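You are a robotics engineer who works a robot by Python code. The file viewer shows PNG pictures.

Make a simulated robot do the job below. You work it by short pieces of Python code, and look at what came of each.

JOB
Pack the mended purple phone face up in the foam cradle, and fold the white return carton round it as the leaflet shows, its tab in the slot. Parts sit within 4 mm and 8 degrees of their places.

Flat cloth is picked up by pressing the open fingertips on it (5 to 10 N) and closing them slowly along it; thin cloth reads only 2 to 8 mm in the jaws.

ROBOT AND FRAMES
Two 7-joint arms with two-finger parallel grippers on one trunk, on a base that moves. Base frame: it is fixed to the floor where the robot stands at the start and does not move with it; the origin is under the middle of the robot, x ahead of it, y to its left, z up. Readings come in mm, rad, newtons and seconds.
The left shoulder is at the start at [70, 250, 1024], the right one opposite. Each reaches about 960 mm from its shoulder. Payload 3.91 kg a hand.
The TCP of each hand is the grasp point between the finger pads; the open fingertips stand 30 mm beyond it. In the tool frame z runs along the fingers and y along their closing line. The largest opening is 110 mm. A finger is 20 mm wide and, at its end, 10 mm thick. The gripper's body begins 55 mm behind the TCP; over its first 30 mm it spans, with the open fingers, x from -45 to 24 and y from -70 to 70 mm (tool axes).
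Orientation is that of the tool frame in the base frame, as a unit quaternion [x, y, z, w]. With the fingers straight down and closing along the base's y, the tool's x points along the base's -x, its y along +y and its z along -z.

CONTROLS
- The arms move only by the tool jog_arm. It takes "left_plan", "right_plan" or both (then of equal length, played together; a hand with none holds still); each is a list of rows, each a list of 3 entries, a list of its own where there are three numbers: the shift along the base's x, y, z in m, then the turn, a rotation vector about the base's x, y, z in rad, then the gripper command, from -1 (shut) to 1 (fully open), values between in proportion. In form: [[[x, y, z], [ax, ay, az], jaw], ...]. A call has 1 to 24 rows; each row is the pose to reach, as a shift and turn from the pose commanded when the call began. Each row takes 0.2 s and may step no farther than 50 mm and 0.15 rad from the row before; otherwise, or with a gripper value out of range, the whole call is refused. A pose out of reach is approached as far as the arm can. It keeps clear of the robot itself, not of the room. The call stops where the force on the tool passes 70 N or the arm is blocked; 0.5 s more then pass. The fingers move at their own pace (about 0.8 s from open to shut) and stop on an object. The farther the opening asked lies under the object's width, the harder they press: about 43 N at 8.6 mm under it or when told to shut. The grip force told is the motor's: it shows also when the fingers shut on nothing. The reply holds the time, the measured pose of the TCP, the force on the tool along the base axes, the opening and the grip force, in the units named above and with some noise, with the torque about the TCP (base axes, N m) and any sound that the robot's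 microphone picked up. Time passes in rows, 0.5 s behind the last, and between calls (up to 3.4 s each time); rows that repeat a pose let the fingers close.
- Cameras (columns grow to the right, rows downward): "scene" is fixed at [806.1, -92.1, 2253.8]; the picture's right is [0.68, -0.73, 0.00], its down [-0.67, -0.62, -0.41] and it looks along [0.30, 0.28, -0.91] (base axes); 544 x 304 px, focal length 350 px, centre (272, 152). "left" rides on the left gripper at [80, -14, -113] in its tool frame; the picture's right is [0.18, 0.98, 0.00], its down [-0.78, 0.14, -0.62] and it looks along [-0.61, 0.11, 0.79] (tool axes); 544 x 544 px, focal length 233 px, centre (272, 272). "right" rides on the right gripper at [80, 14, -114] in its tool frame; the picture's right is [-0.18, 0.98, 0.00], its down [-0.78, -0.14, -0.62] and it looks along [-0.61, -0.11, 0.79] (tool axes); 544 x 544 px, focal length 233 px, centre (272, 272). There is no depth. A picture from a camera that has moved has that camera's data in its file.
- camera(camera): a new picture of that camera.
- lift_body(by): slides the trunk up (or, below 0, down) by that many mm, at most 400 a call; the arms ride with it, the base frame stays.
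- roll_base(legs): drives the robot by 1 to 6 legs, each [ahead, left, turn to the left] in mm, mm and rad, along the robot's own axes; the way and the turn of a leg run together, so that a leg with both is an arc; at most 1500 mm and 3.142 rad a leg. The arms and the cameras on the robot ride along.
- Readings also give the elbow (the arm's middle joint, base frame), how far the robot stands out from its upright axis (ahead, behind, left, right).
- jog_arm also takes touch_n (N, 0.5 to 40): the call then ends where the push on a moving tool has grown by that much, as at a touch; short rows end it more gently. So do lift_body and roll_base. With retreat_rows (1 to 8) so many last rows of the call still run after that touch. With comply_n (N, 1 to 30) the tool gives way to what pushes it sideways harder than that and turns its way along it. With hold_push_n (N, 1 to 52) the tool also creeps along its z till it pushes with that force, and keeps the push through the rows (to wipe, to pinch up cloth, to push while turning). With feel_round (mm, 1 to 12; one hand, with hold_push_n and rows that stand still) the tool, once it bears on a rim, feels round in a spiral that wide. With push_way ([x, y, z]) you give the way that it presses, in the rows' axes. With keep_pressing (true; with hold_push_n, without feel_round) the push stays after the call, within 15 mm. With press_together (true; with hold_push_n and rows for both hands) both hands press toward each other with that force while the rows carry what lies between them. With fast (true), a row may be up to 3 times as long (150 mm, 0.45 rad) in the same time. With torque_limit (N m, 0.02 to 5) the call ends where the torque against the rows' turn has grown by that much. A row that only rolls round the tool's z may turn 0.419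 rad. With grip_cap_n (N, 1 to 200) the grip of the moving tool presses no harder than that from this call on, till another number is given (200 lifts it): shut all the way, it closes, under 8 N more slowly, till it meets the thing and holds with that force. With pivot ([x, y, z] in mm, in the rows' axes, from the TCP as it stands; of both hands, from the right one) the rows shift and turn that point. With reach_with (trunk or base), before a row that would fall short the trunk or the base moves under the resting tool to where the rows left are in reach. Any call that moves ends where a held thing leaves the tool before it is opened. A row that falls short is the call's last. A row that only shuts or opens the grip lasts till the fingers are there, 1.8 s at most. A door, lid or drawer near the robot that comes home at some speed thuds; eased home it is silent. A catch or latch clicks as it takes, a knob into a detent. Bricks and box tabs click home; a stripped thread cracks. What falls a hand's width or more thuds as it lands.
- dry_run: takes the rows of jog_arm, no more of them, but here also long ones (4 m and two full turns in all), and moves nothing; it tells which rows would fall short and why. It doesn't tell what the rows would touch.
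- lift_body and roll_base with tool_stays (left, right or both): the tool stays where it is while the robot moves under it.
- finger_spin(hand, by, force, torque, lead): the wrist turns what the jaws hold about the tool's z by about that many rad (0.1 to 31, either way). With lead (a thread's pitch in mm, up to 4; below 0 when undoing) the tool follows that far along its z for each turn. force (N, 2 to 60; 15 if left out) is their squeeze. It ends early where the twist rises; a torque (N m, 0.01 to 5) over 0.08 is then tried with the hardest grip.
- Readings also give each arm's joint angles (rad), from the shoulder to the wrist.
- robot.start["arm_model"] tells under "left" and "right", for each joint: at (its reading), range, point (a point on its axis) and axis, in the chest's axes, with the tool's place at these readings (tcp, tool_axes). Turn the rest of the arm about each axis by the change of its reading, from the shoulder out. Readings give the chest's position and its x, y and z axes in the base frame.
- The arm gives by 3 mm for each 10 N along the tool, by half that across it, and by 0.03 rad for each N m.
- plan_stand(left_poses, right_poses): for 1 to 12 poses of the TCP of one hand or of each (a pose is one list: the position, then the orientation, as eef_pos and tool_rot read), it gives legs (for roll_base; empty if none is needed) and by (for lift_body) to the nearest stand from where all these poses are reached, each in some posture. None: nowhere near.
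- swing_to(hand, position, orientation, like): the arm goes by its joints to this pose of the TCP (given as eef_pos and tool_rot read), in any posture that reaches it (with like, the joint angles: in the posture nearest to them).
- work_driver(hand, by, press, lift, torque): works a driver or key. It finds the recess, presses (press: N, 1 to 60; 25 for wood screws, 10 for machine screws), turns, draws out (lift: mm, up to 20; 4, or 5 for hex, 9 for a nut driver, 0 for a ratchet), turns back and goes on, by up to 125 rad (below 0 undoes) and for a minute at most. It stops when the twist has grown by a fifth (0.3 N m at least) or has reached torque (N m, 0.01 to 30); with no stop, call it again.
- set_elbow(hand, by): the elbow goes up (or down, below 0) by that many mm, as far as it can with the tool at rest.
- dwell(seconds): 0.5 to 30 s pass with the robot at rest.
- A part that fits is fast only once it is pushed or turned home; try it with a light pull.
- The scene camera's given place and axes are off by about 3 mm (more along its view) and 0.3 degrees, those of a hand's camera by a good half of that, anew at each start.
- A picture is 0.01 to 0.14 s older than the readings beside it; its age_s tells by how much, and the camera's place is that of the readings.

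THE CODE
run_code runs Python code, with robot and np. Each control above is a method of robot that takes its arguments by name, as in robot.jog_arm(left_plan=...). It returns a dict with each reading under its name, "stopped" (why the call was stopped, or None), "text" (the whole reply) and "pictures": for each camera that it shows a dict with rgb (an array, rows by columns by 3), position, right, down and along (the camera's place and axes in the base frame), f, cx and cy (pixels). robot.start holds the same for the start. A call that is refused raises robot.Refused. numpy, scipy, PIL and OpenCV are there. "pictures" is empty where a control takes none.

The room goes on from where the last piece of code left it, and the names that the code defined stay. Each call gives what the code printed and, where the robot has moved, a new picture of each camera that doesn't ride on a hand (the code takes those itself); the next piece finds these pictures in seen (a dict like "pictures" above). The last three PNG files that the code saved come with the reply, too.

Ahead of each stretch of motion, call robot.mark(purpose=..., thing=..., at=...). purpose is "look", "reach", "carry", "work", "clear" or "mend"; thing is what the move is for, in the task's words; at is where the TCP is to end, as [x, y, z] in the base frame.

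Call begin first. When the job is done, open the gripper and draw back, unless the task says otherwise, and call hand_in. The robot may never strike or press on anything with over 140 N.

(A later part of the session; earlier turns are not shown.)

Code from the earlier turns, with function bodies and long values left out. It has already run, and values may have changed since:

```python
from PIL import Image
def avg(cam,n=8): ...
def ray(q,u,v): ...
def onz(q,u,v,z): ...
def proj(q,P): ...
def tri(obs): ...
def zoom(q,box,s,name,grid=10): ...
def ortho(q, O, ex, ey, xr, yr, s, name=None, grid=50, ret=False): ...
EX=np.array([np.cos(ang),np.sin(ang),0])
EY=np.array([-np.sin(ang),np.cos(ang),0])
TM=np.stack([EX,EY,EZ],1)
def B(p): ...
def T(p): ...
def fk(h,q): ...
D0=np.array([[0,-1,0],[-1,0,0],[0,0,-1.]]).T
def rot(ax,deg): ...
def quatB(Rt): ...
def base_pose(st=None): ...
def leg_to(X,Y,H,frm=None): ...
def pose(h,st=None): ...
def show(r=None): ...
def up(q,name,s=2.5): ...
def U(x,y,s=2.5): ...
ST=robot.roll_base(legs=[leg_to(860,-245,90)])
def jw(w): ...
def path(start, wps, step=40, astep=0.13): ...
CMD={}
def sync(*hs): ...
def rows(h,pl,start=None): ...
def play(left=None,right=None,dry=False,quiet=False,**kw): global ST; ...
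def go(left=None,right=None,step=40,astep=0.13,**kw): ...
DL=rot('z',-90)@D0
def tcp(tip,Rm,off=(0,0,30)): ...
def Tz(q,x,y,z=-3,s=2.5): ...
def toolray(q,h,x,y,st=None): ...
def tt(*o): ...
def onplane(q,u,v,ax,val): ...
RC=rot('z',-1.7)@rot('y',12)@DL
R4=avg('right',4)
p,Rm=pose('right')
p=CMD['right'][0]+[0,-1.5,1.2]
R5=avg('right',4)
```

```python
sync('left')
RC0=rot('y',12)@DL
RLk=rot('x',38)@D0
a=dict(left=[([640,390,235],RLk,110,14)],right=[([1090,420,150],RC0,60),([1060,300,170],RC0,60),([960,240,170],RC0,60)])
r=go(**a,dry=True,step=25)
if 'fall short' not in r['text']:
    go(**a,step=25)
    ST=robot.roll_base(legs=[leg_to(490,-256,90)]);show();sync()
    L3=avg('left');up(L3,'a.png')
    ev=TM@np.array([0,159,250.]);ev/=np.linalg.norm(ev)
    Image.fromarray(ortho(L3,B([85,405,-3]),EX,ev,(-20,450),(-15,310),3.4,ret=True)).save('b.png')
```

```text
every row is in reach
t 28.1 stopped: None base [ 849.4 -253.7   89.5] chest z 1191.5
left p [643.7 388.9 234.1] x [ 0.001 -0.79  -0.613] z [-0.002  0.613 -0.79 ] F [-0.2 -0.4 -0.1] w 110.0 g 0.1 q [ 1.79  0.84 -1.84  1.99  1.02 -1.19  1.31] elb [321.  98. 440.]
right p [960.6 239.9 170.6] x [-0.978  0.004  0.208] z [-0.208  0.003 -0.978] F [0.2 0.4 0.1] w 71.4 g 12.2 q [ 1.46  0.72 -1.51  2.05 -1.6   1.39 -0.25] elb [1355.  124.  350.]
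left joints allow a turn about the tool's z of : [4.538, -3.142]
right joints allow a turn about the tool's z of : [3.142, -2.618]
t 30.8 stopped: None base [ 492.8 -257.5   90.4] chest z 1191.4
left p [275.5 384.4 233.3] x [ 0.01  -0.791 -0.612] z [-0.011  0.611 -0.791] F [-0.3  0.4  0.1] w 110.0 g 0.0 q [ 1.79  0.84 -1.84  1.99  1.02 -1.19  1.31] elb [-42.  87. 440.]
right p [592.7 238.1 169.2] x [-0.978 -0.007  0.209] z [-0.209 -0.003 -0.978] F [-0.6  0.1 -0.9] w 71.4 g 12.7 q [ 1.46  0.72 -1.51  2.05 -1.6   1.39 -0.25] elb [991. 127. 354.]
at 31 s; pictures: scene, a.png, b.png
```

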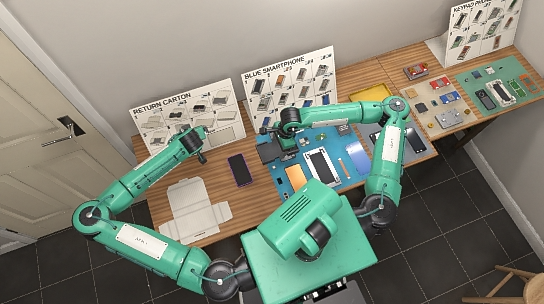

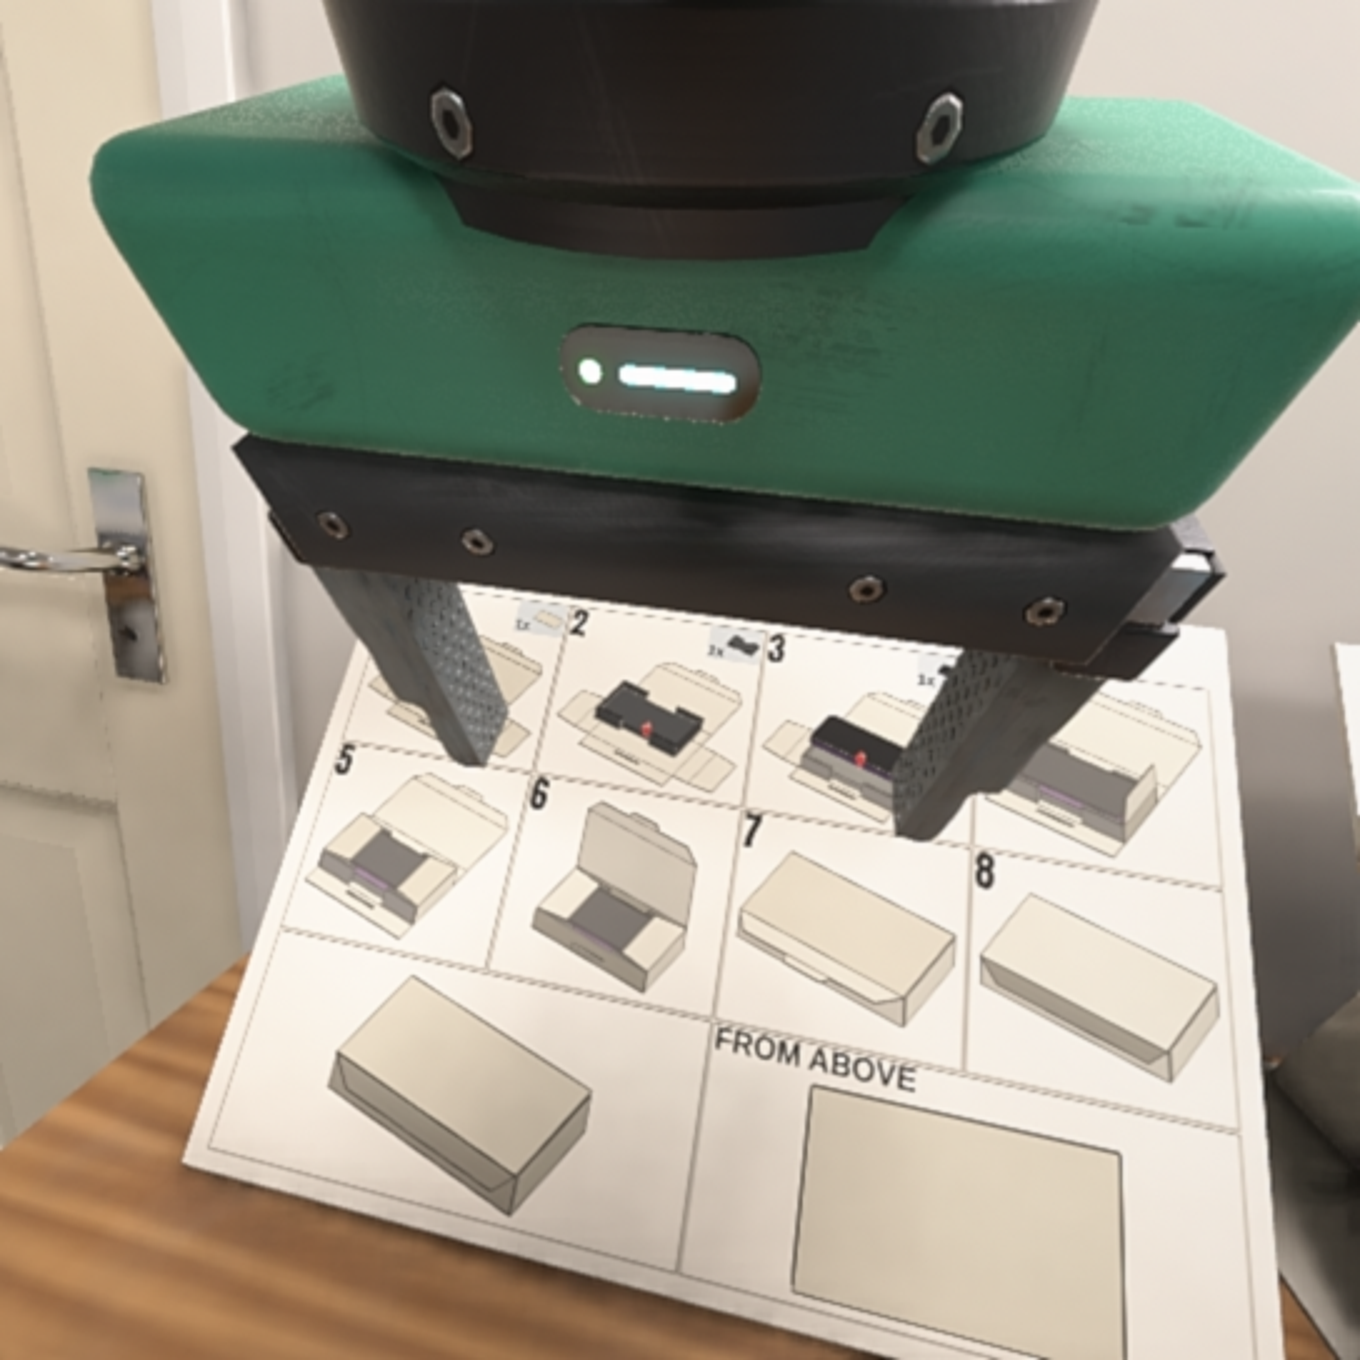

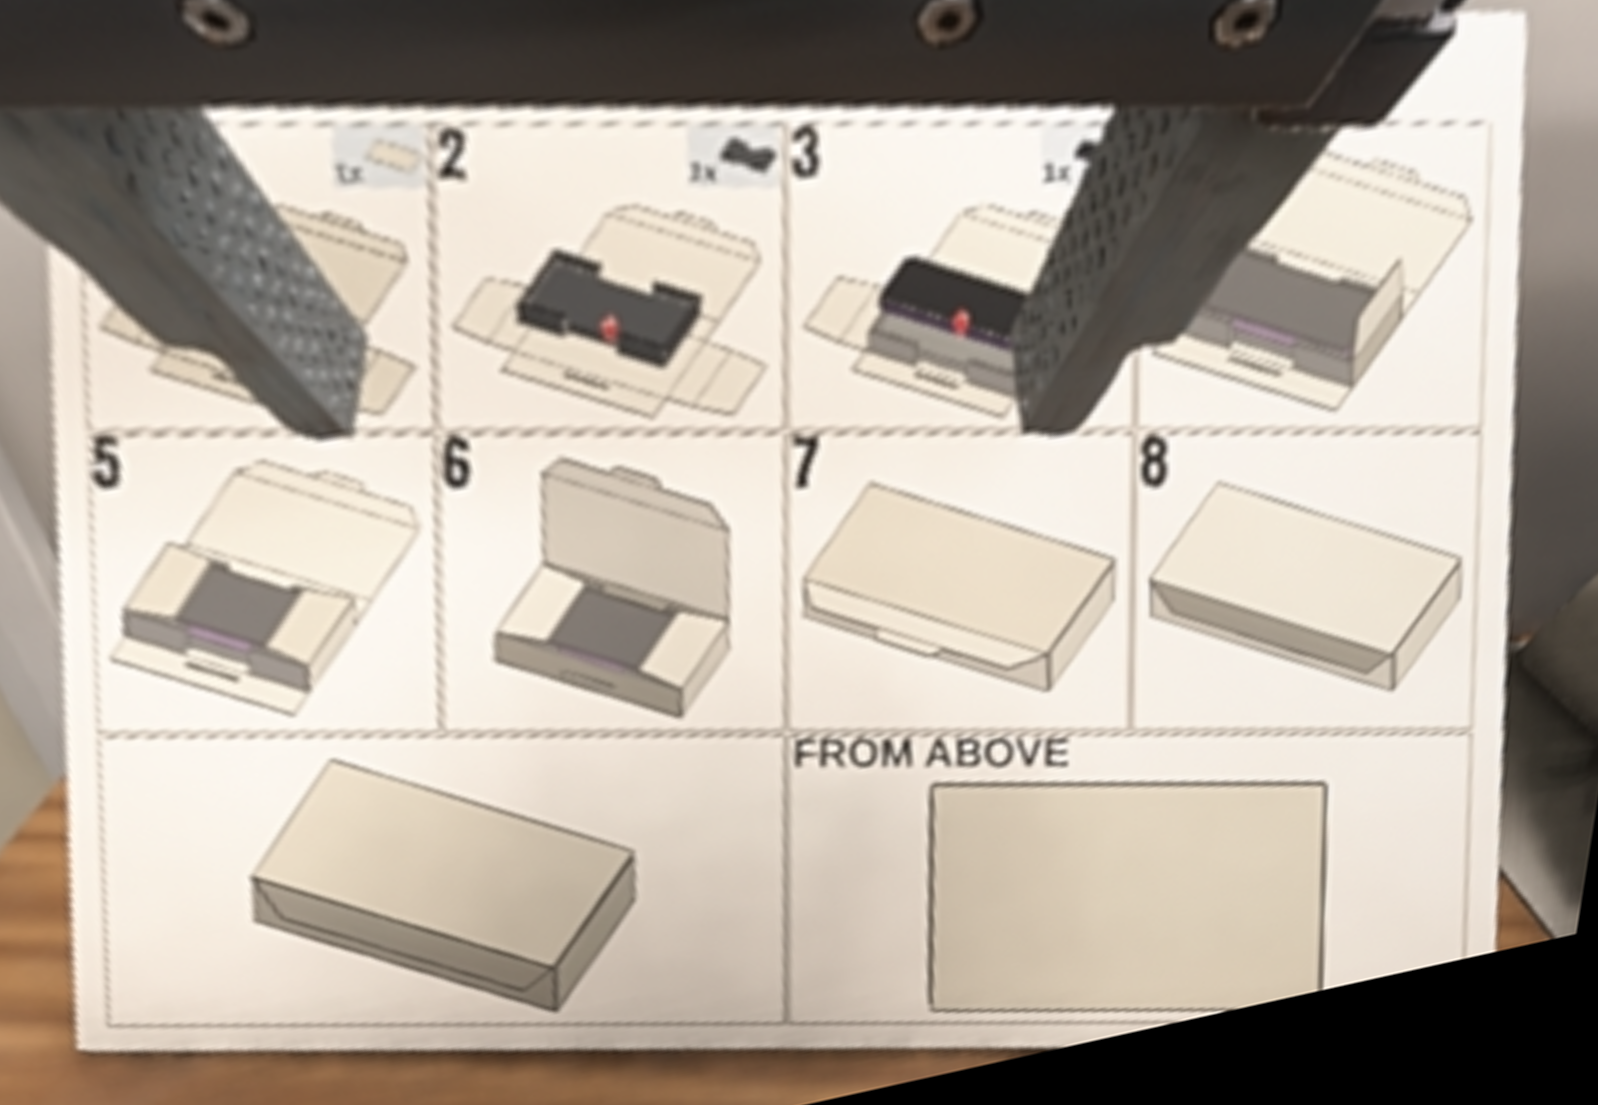

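```python
ST=robot.roll_base(legs=[leg_to(178,-400,90)]);show();sync()
L4=avg('left');R6=avg('right');up(L4,'a.png');up(R6,'b.png')
ortho(R6,B([0,0,-2]),EX,EY,(-10,480),(-10,350),3,'c.png',20)
```

```text
t 33.2 stopped: None base [ 173.7 -399.    90.2] chest z 1191.6
left p [-40.2 243.4 232.5] x [ 0.006 -0.792 -0.611] z [-0.008  0.611 -0.792] F [ 0.3 -0.1  0.4] w 110.0 g 0.0 q [ 1.79  0.84 -1.84  1.99  1.02 -1.19  1.31] elb [-362.  -52.  441.]
right p [276.8  96.9 169.5] x [-0.978 -0.004  0.209] z [-0.209 -0.003 -0.978] F [0.4 1.2 0.3] w 71.4 g 12.5 q [ 1.46  0.72 -1.51  2.05 -1.6   1.39 -0.25] elb [670. -17. 350.]
at 33 s; pictures: scene, a.png, b.png, c.png
```

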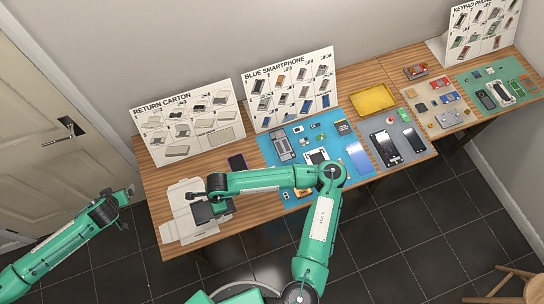

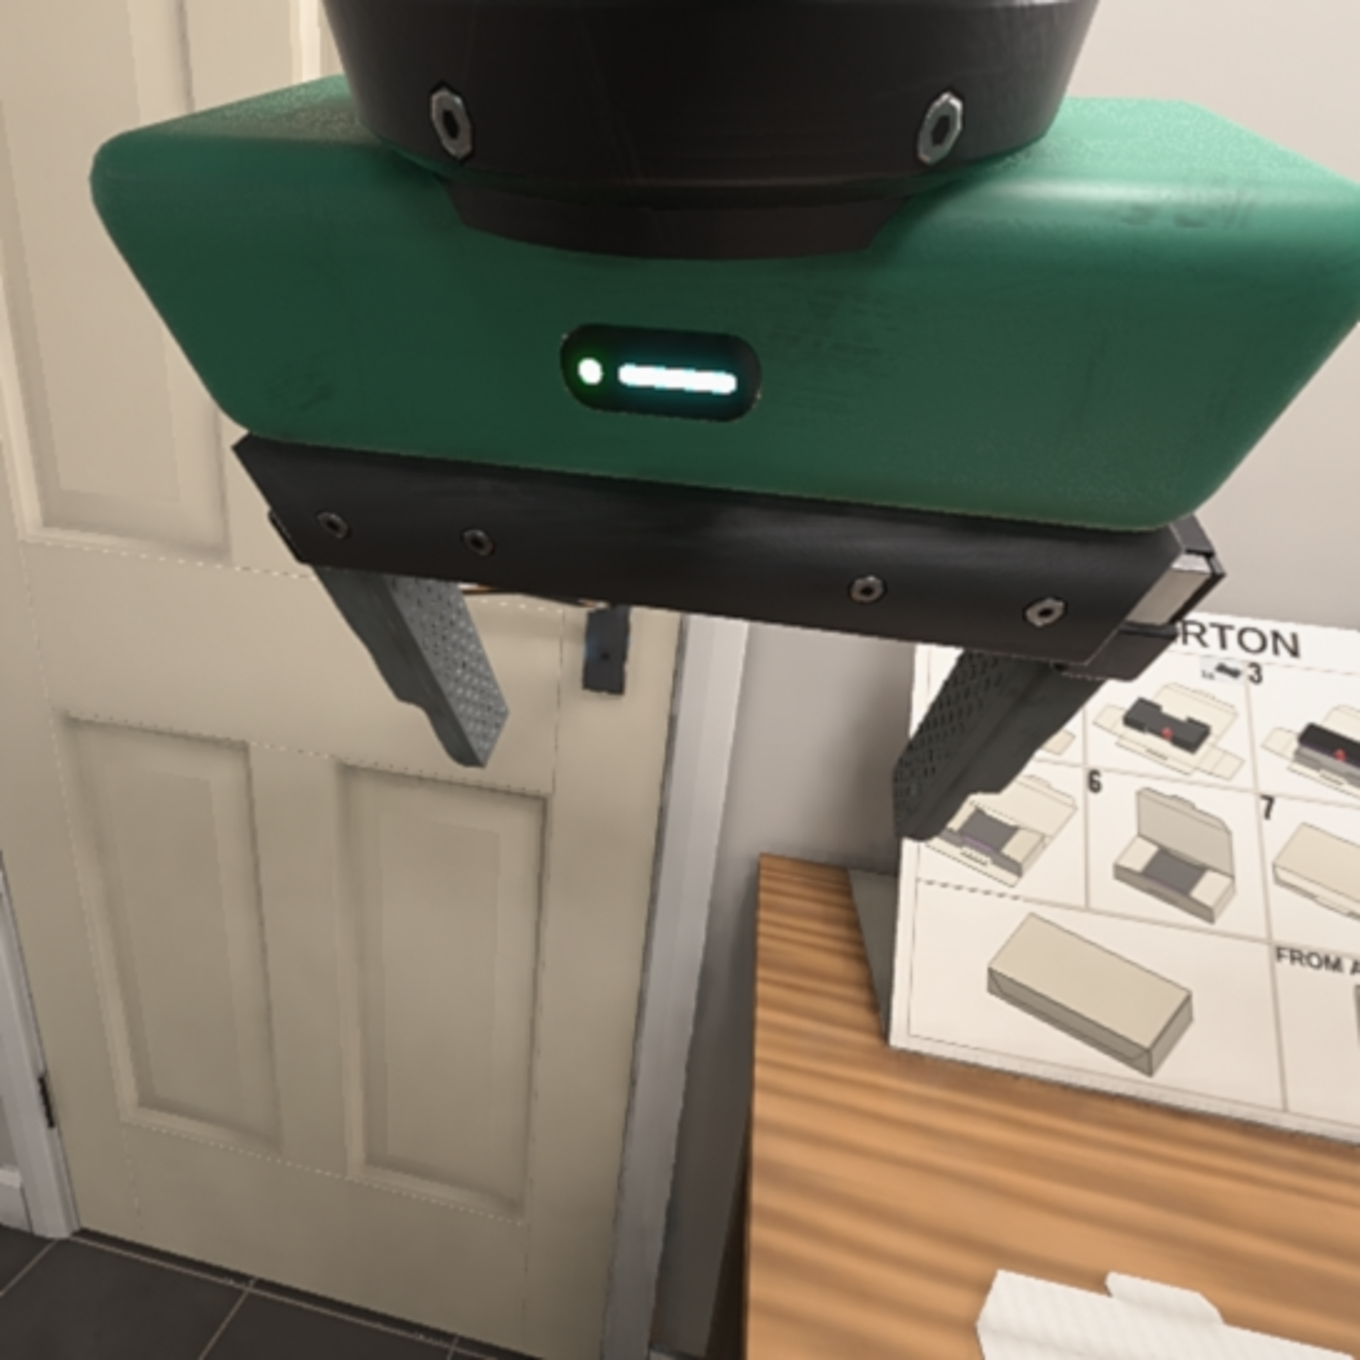

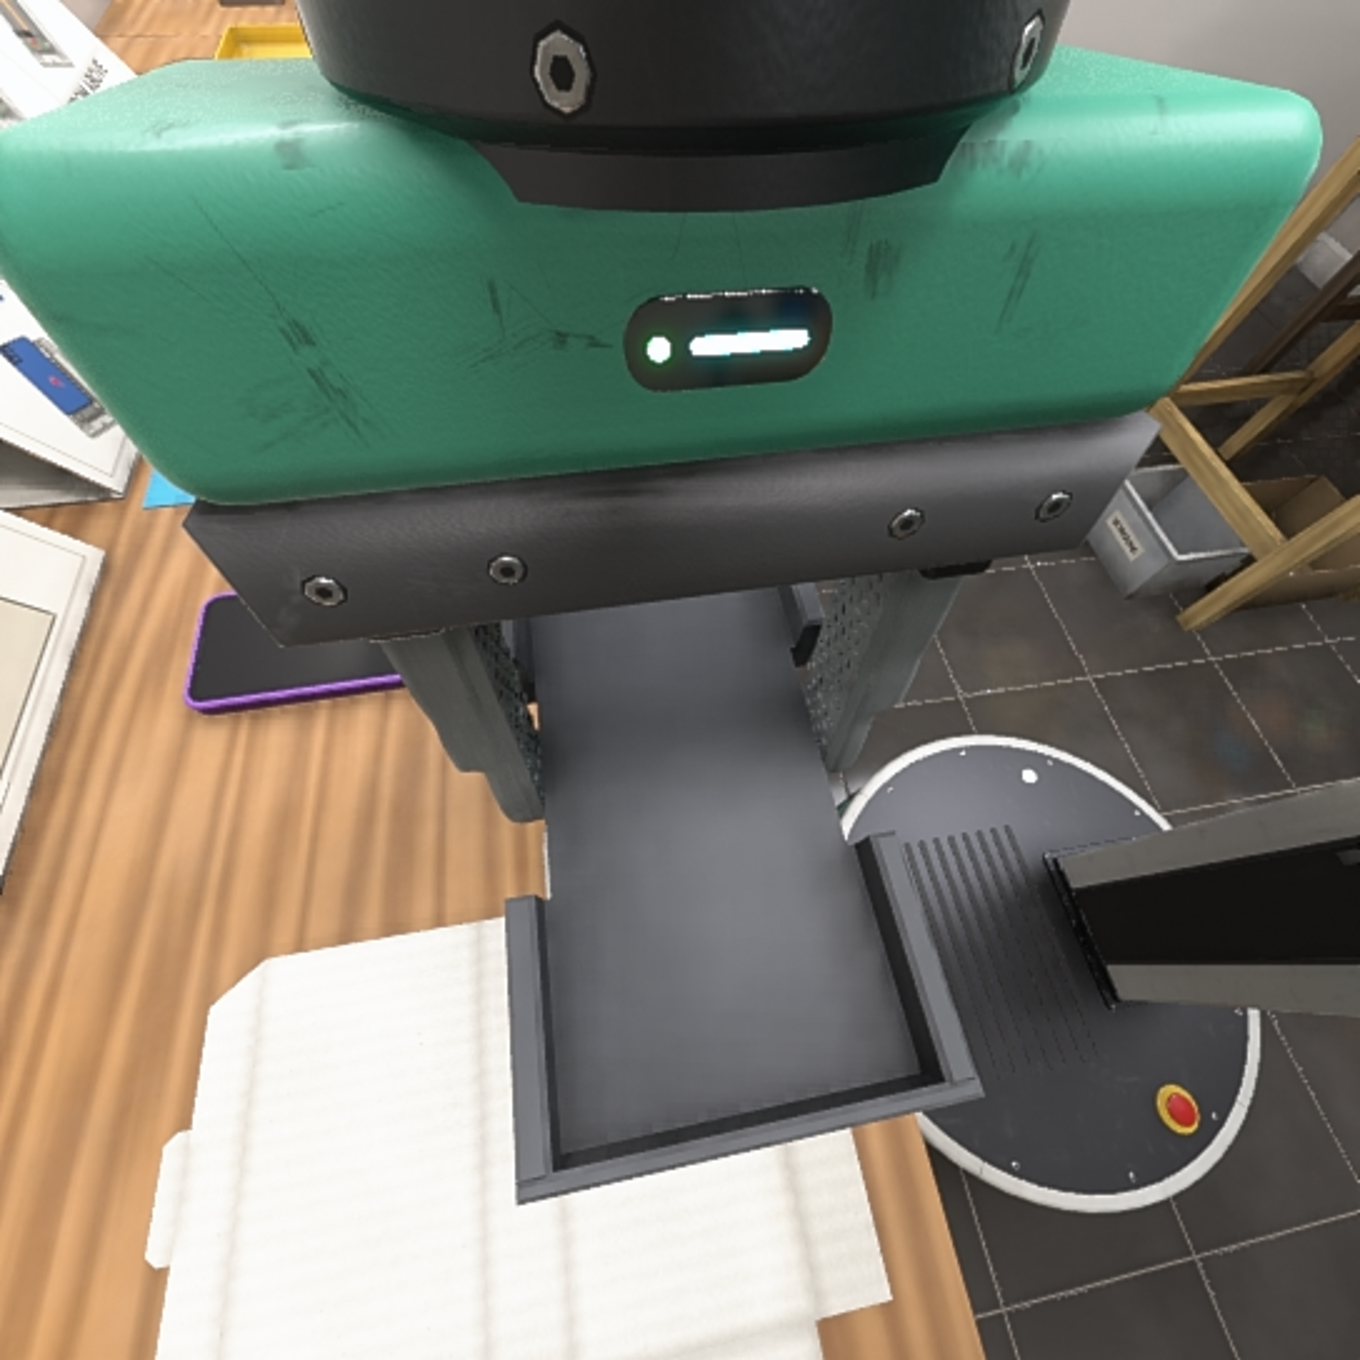

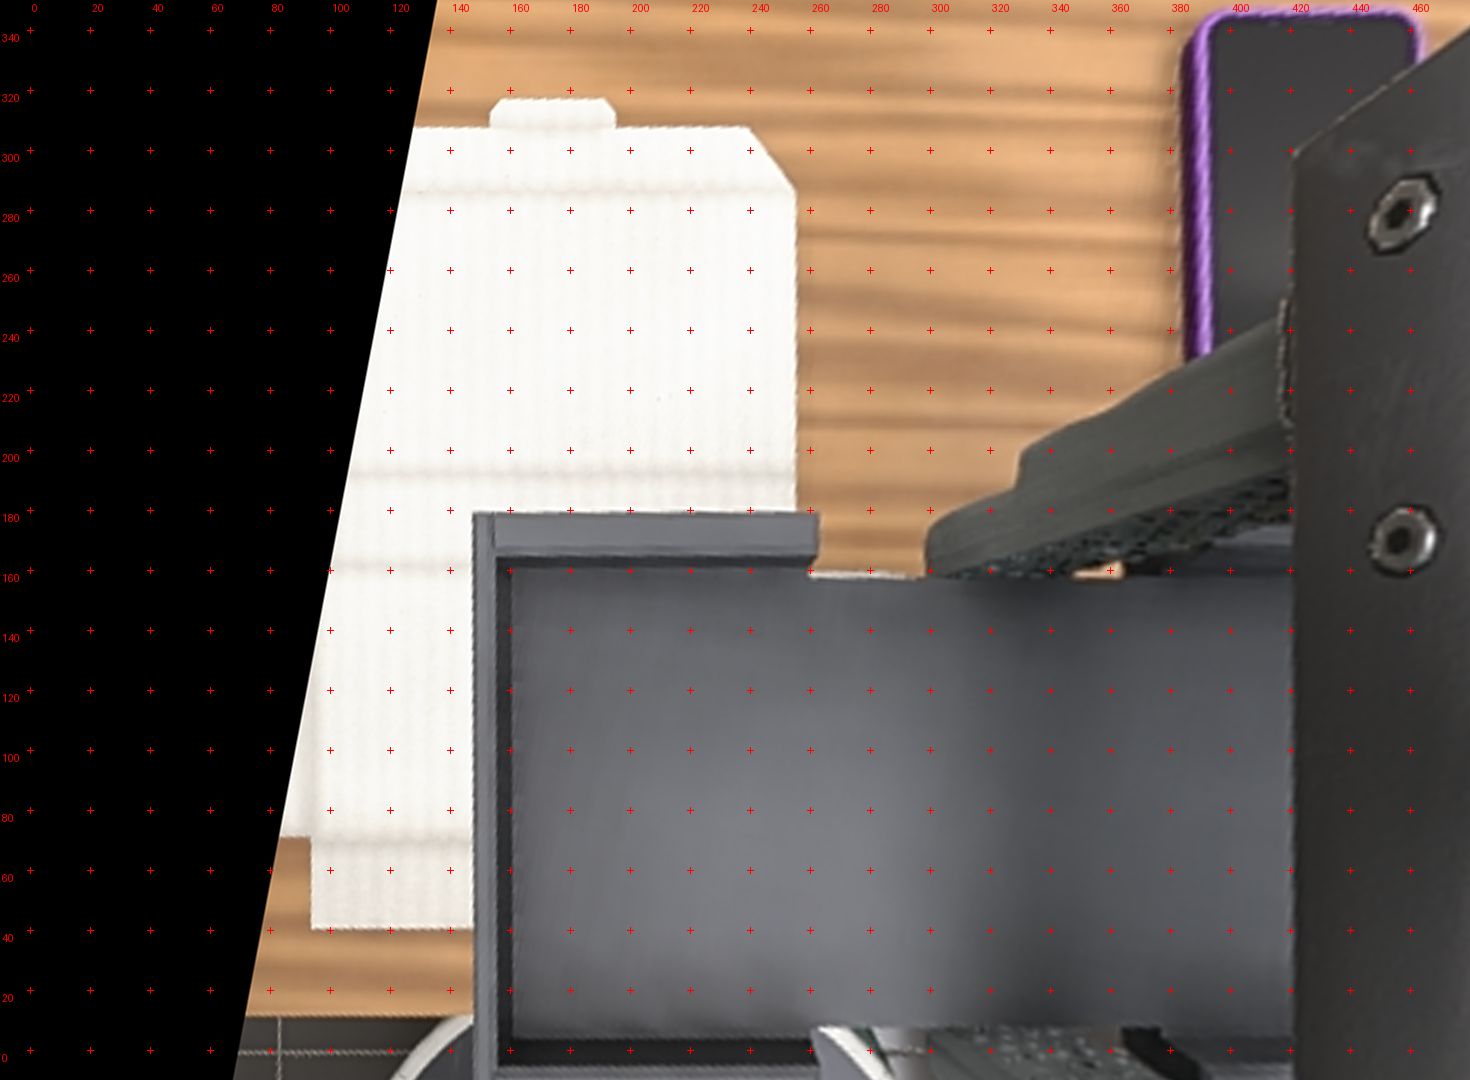

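```python
RH=rot('y',-25)@DL
a=dict(left=[([10,115,100],RH,70)],right=[([183,115.6,70],RC0,60,9),([181.8,115.6,36],RC0,60,4)])
r=go(**a,dry=True,step=25)
if 'fall short' not in r['text']:
    go(**a,step=25)
    L5=avg('left');R7=avg('right');up(L5,'a.png')
    dz=pose('right')[0][2]-24.5
    ortho(R7,B([0,0,-2]),EX,EY,(50,240),(20,210),6,'b.png',10)
    ortho(R7,B([0,0,18+dz]),EX,EY,(50,240),(20,210),6,'c.png',10)
```

```text
every row is in reach
t 36.7 stopped: None base [ 173.9 -399.    90.1] chest z 1193.0
left p [ 10.7 115.4 101.7] x [-0.904 -0.002 -0.427] z [ 0.427 -0.002 -0.904] F [-1.   0.4  0. ] w 70.2 g 0.1 q [ 1.64  0.88 -1.96  1.99  1.72 -0.86 -0.58] elb [-374.  -61.  396.]
right p [182.7 112.4  35.8] x [-0.978 -0.006  0.208] z [-0.208 -0.002 -0.978] F [-0.2 -0.4 -0.4] w 71.4 g 12.4 q [ 1.27  0.45 -1.64  1.81 -1.84  1.24 -0.2 ] elb [578.  27. 274.]
left joints allow a turn about the tool's z of : [2.443, -3.84]
right joints allow a turn about the tool's z of : [3.316, -2.793]
at 37 s; pictures: scene, a.png, b.png, c.png
```

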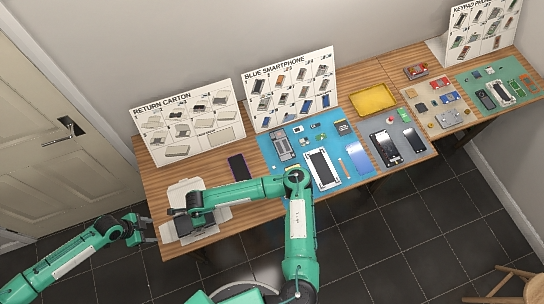

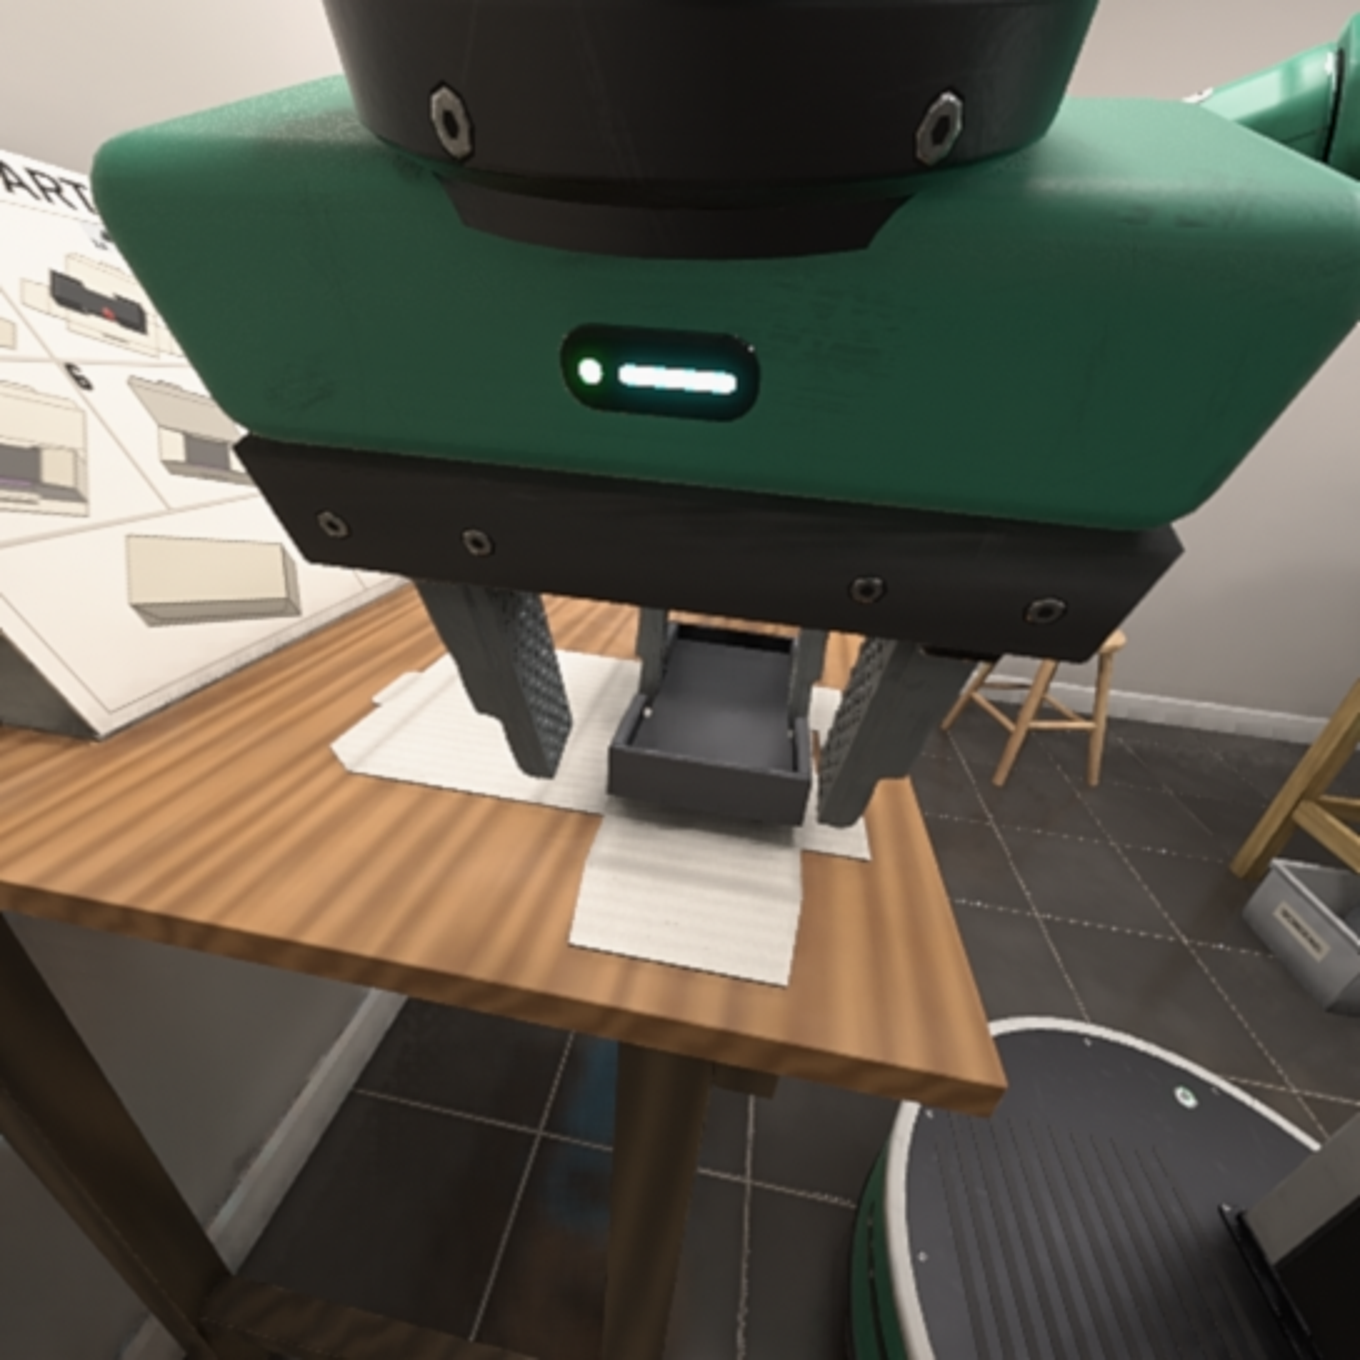

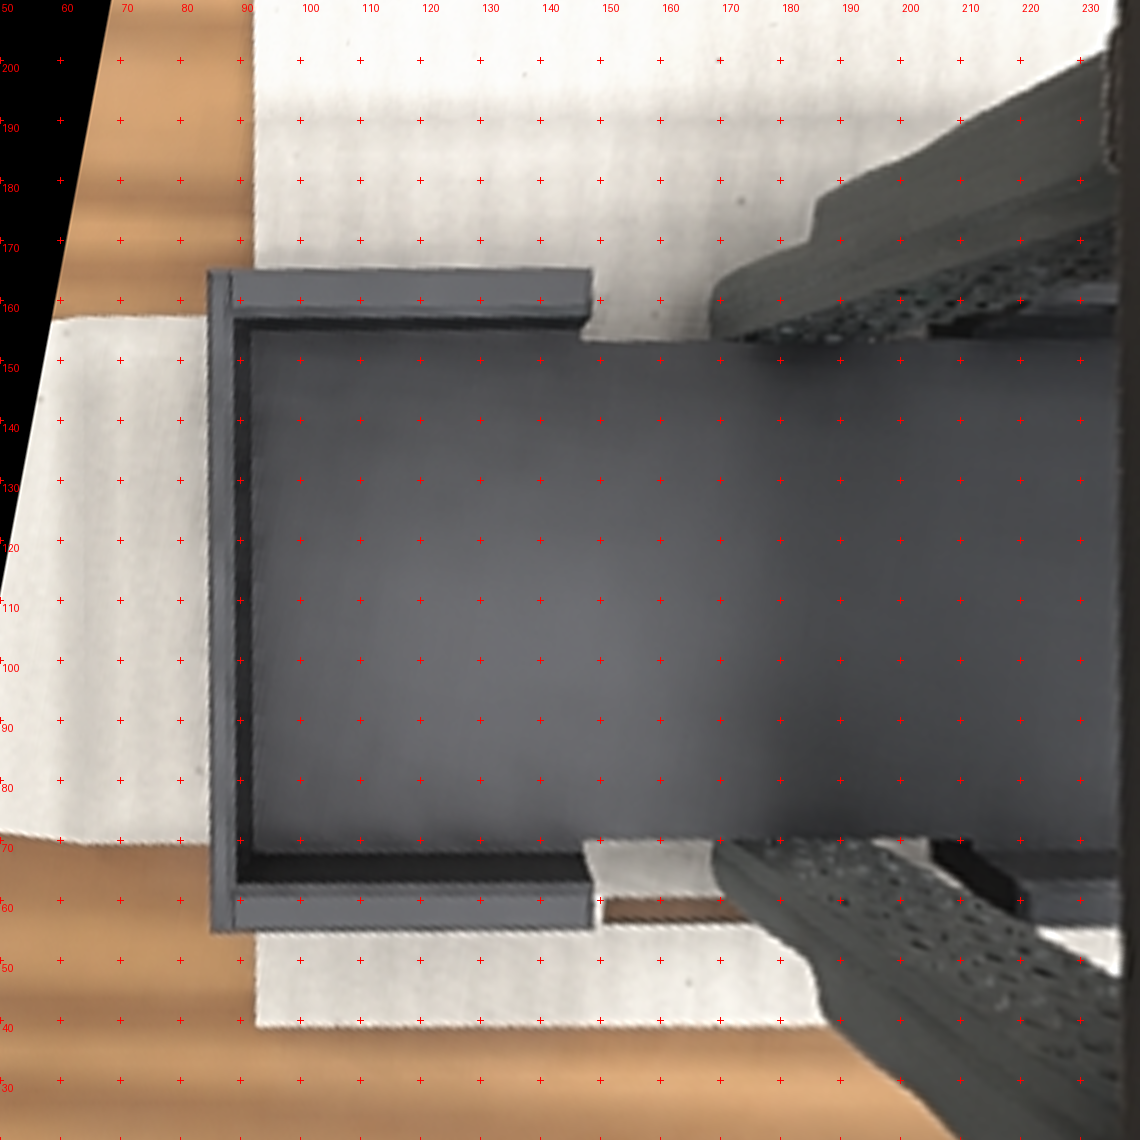

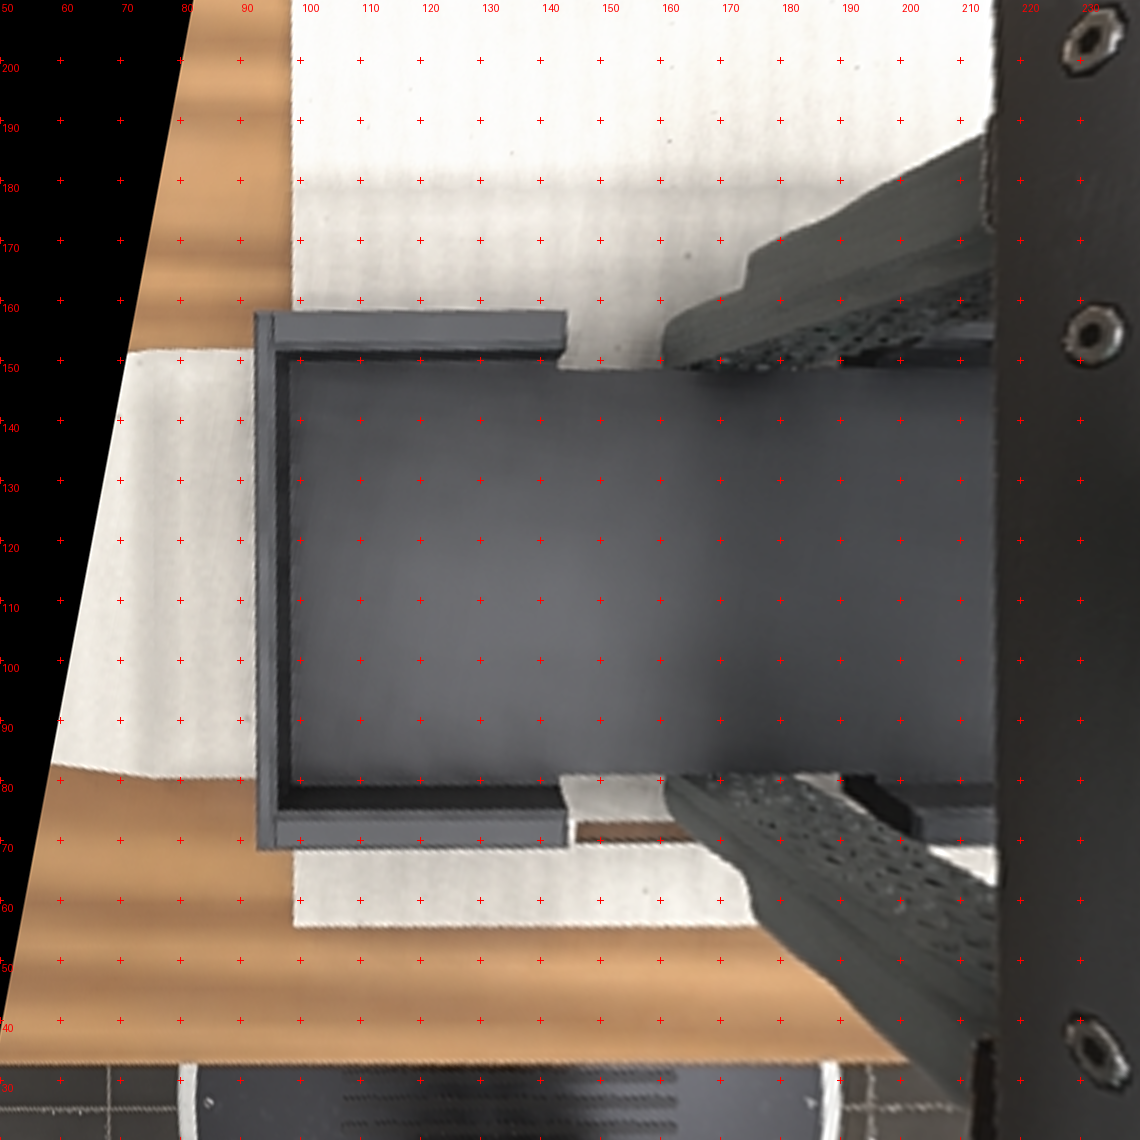

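```python
sync()
p=CMD['right'][0]
go(right=[(p+[0.7,0,-5],None,60,2),(p+[0.7,0,-14],None,60,6)],touch_n=2.5)
R8=avg('right');L6=avg('left')
ortho(R8,B([0,0,-2]),EX,EY,(50,240),(20,210),6,'b.png',10)
ortho(R8,B([0,0,21]),EX,EY,(50,240),(20,210),6,'c.png',10)
def upc(q,box,name,s=3):
    # box in the 2.5x upright picture
    im=Image.fromarray(q['rgb']).rotate(180); b=[v/2.5 for v in box]
    im.resize((int((box[2]-box[0])*s),int((box[3]-box[1])*s)),Image.BICUBIC,box=b).save(name)
upc(L6,(520,600,920,1000),'a.png')
```

```text
t 38.7 stopped: stopped in row 8 (right hand): the force on the tool changed by as much as was asked; the commanded pose now lies on the row's line, as far along as the tool got base [ 173.9 -399.    90.1] chest z 1192.9
left p [ 10.6 115.4 101.6] x [-0.904 -0.002 -0.427] z [ 0.427 -0.004 -0.904] F [ 0.5 -0.5 -0.2] w 70.2 g 0.1 q [ 1.64  0.88 -1.96  1.99  1.72 -0.86 -0.58] elb [-374.  -61.  396.]
right p [182.5 114.   24.5] x [-0.978 -0.006  0.208] z [-0.208 -0.002 -0.978] F [ 0.   0.  -0.9] w 71.4 g 12.2 q [ 1.26  0.45 -1.64  1.8  -1.86  1.23 -0.2 ] elb [578.  24. 267.]
right joints allow a turn about the tool's z of : [3.84, -2.793]
stopped in row 8 (right hand) : the force on the tool changed by as much as was asked; the commanded pose now lies on the row's line, as far along as the tool got
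at 39 s; pictures: scene, b.png, c.png, a.png
```

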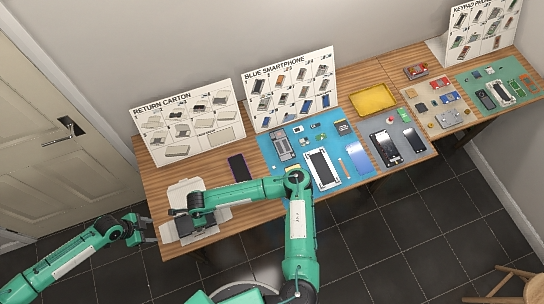

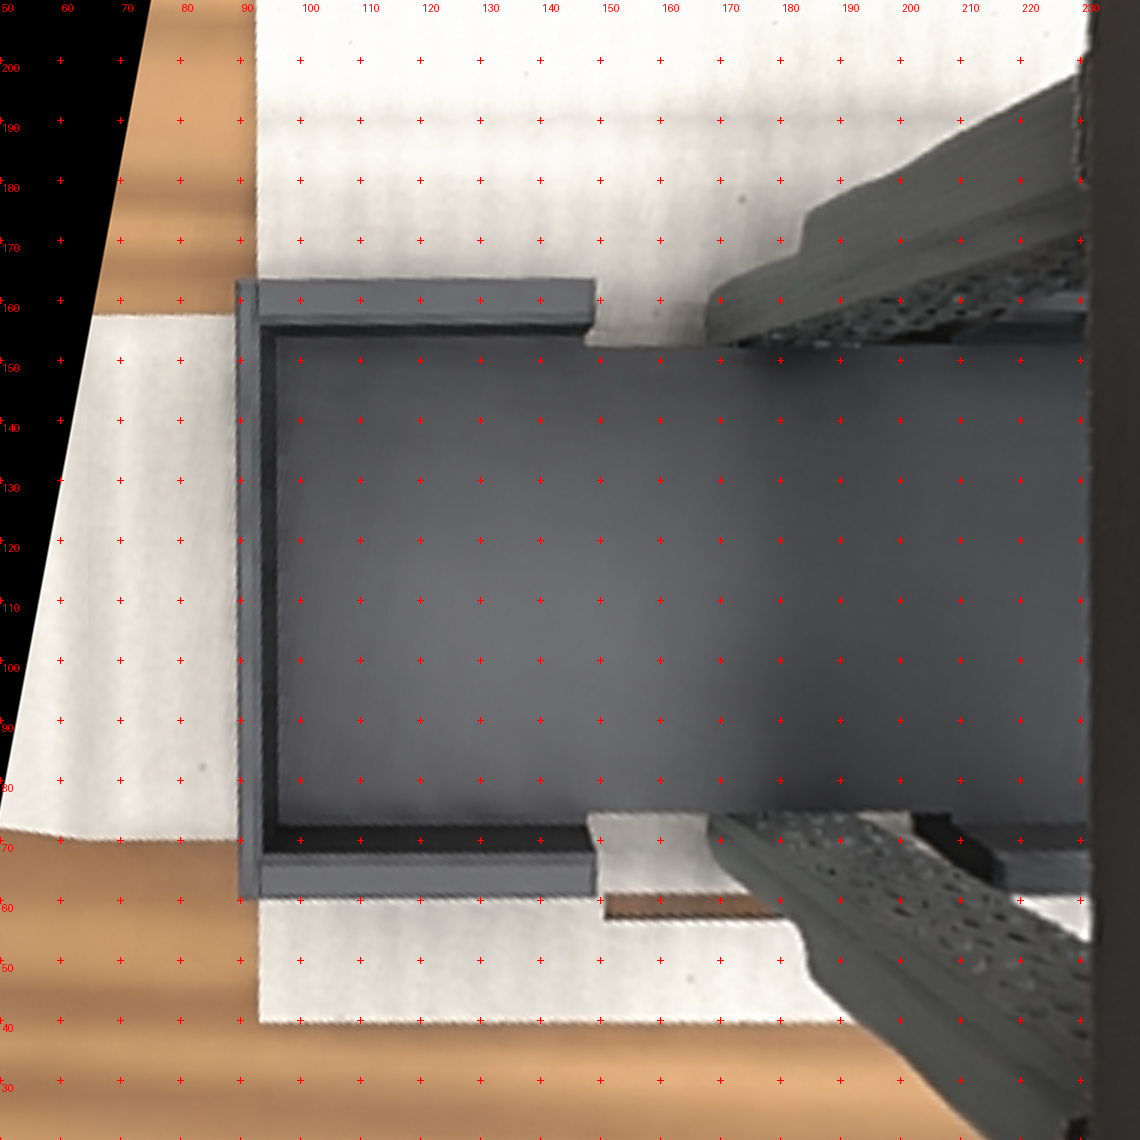

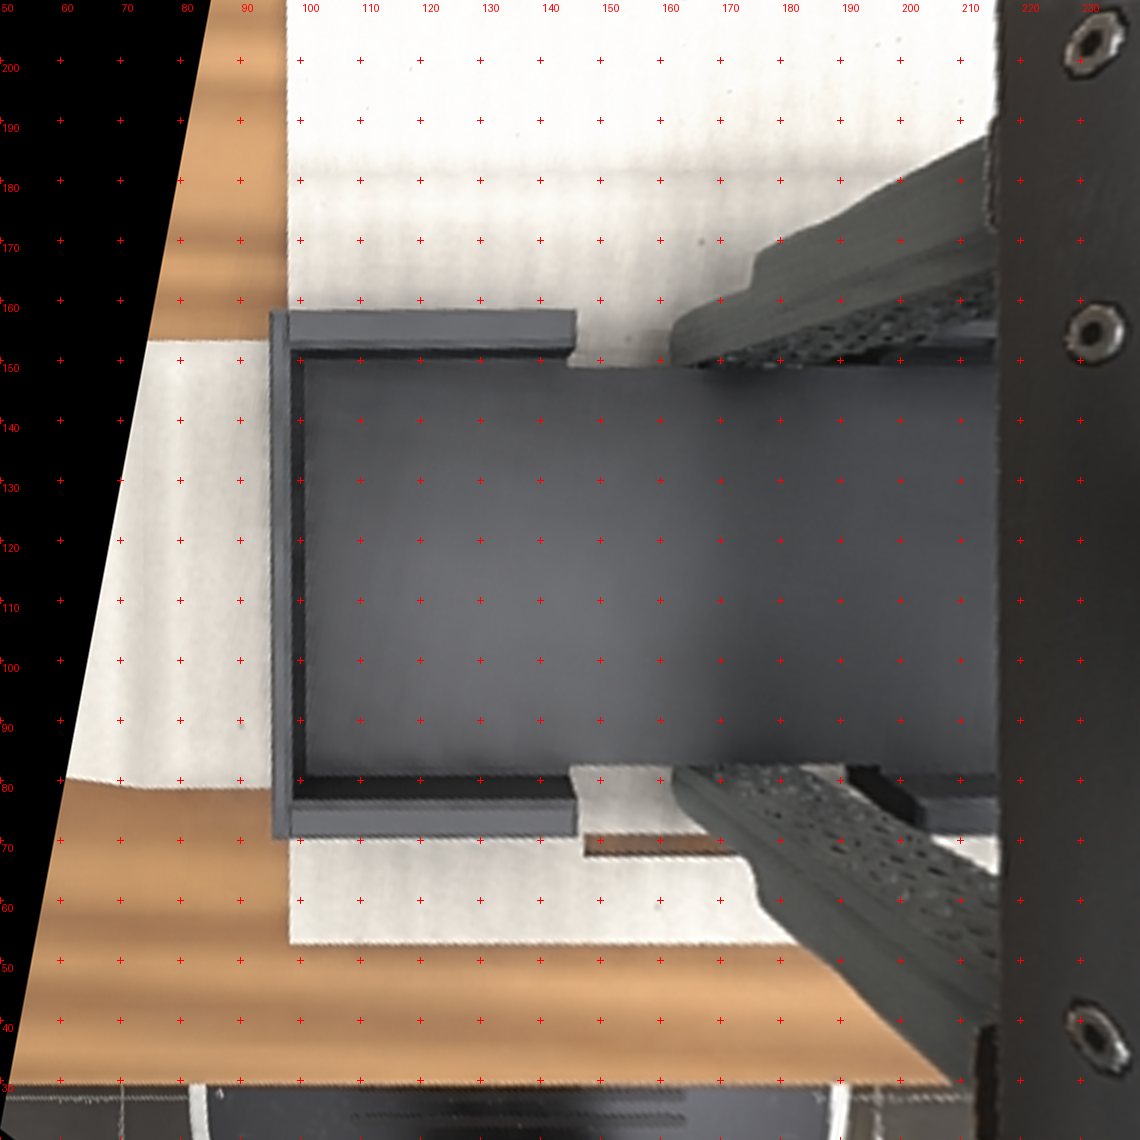

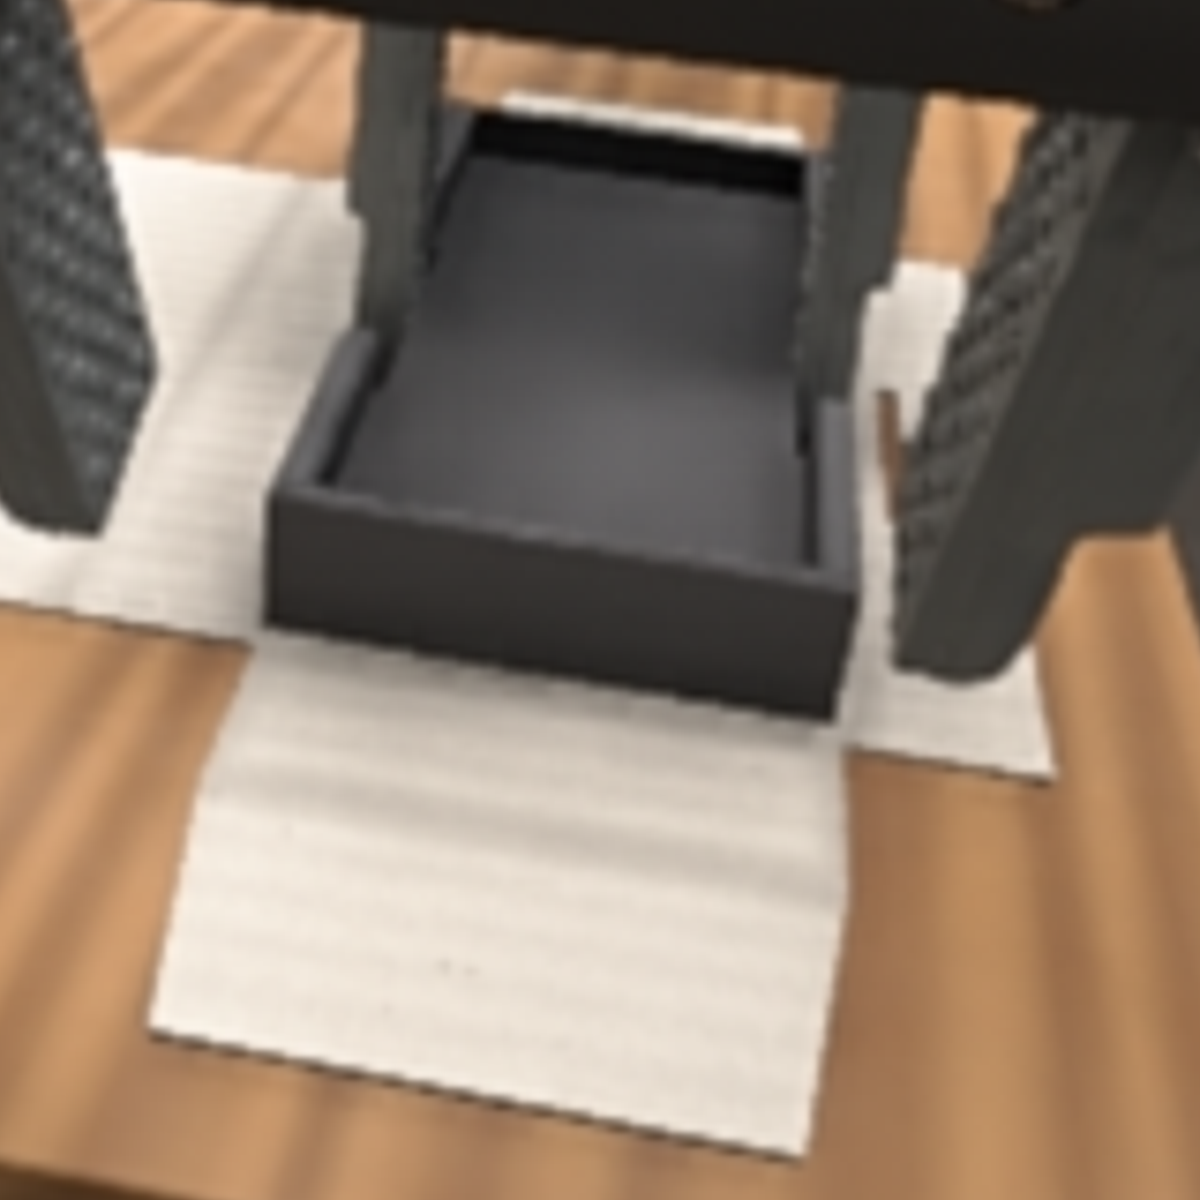

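```python
robot.mark(purpose='clear',thing='foam cradle',at=list(B([190,115,75])))
p=CMD['right'][0]
go(right=[(p,None,88,2),(p+[3,0,25],None,88,2),(p+[10,0,55],None,92,1)],quiet=True)
robot.mark(purpose='reach',thing='purple phone',at=list(B([421,265,24])))
go(right=[([300,170,110],rot('z',50)@DL,96),([421,262,75],D0,96)],step=30)
R9=avg('right');up(R9,'a.png')
ortho(R9,B([0,0,8]),EX,EY,(340,500),(160,360),6,'b.png',10)
upc(avg('left'),(520,600,920,1000),'c.png')
```

```text
t 43.8 stopped: None base [ 173.9 -399.    90.1] chest z 1192.8
left p [ 11.1 115.3 101.9] x [-0.906 -0.002 -0.424] z [ 0.424 -0.    -0.906] F [-0.5 -0.   0.3] w 70.2 g 0.2 q [ 1.64  0.88 -1.96  1.99  1.72 -0.86 -0.58] elb [-375.  -60.  394.]
right p [420.8 263.3  76. ] x [-0.    -1.     0.004] z [-0.005 -0.004 -1.   ] F [ 0.5  0.5 -0.6] w 96.3 g 0.0 q [ 1.44  0.7  -1.67  1.47 -1.65  1.37 -2.35] elb [667. -12. 342.]
right joints allow a turn about the tool's z of : [5.411, -0.524]
at 44 s; pictures: scene, a.png, b.png, c.png
```

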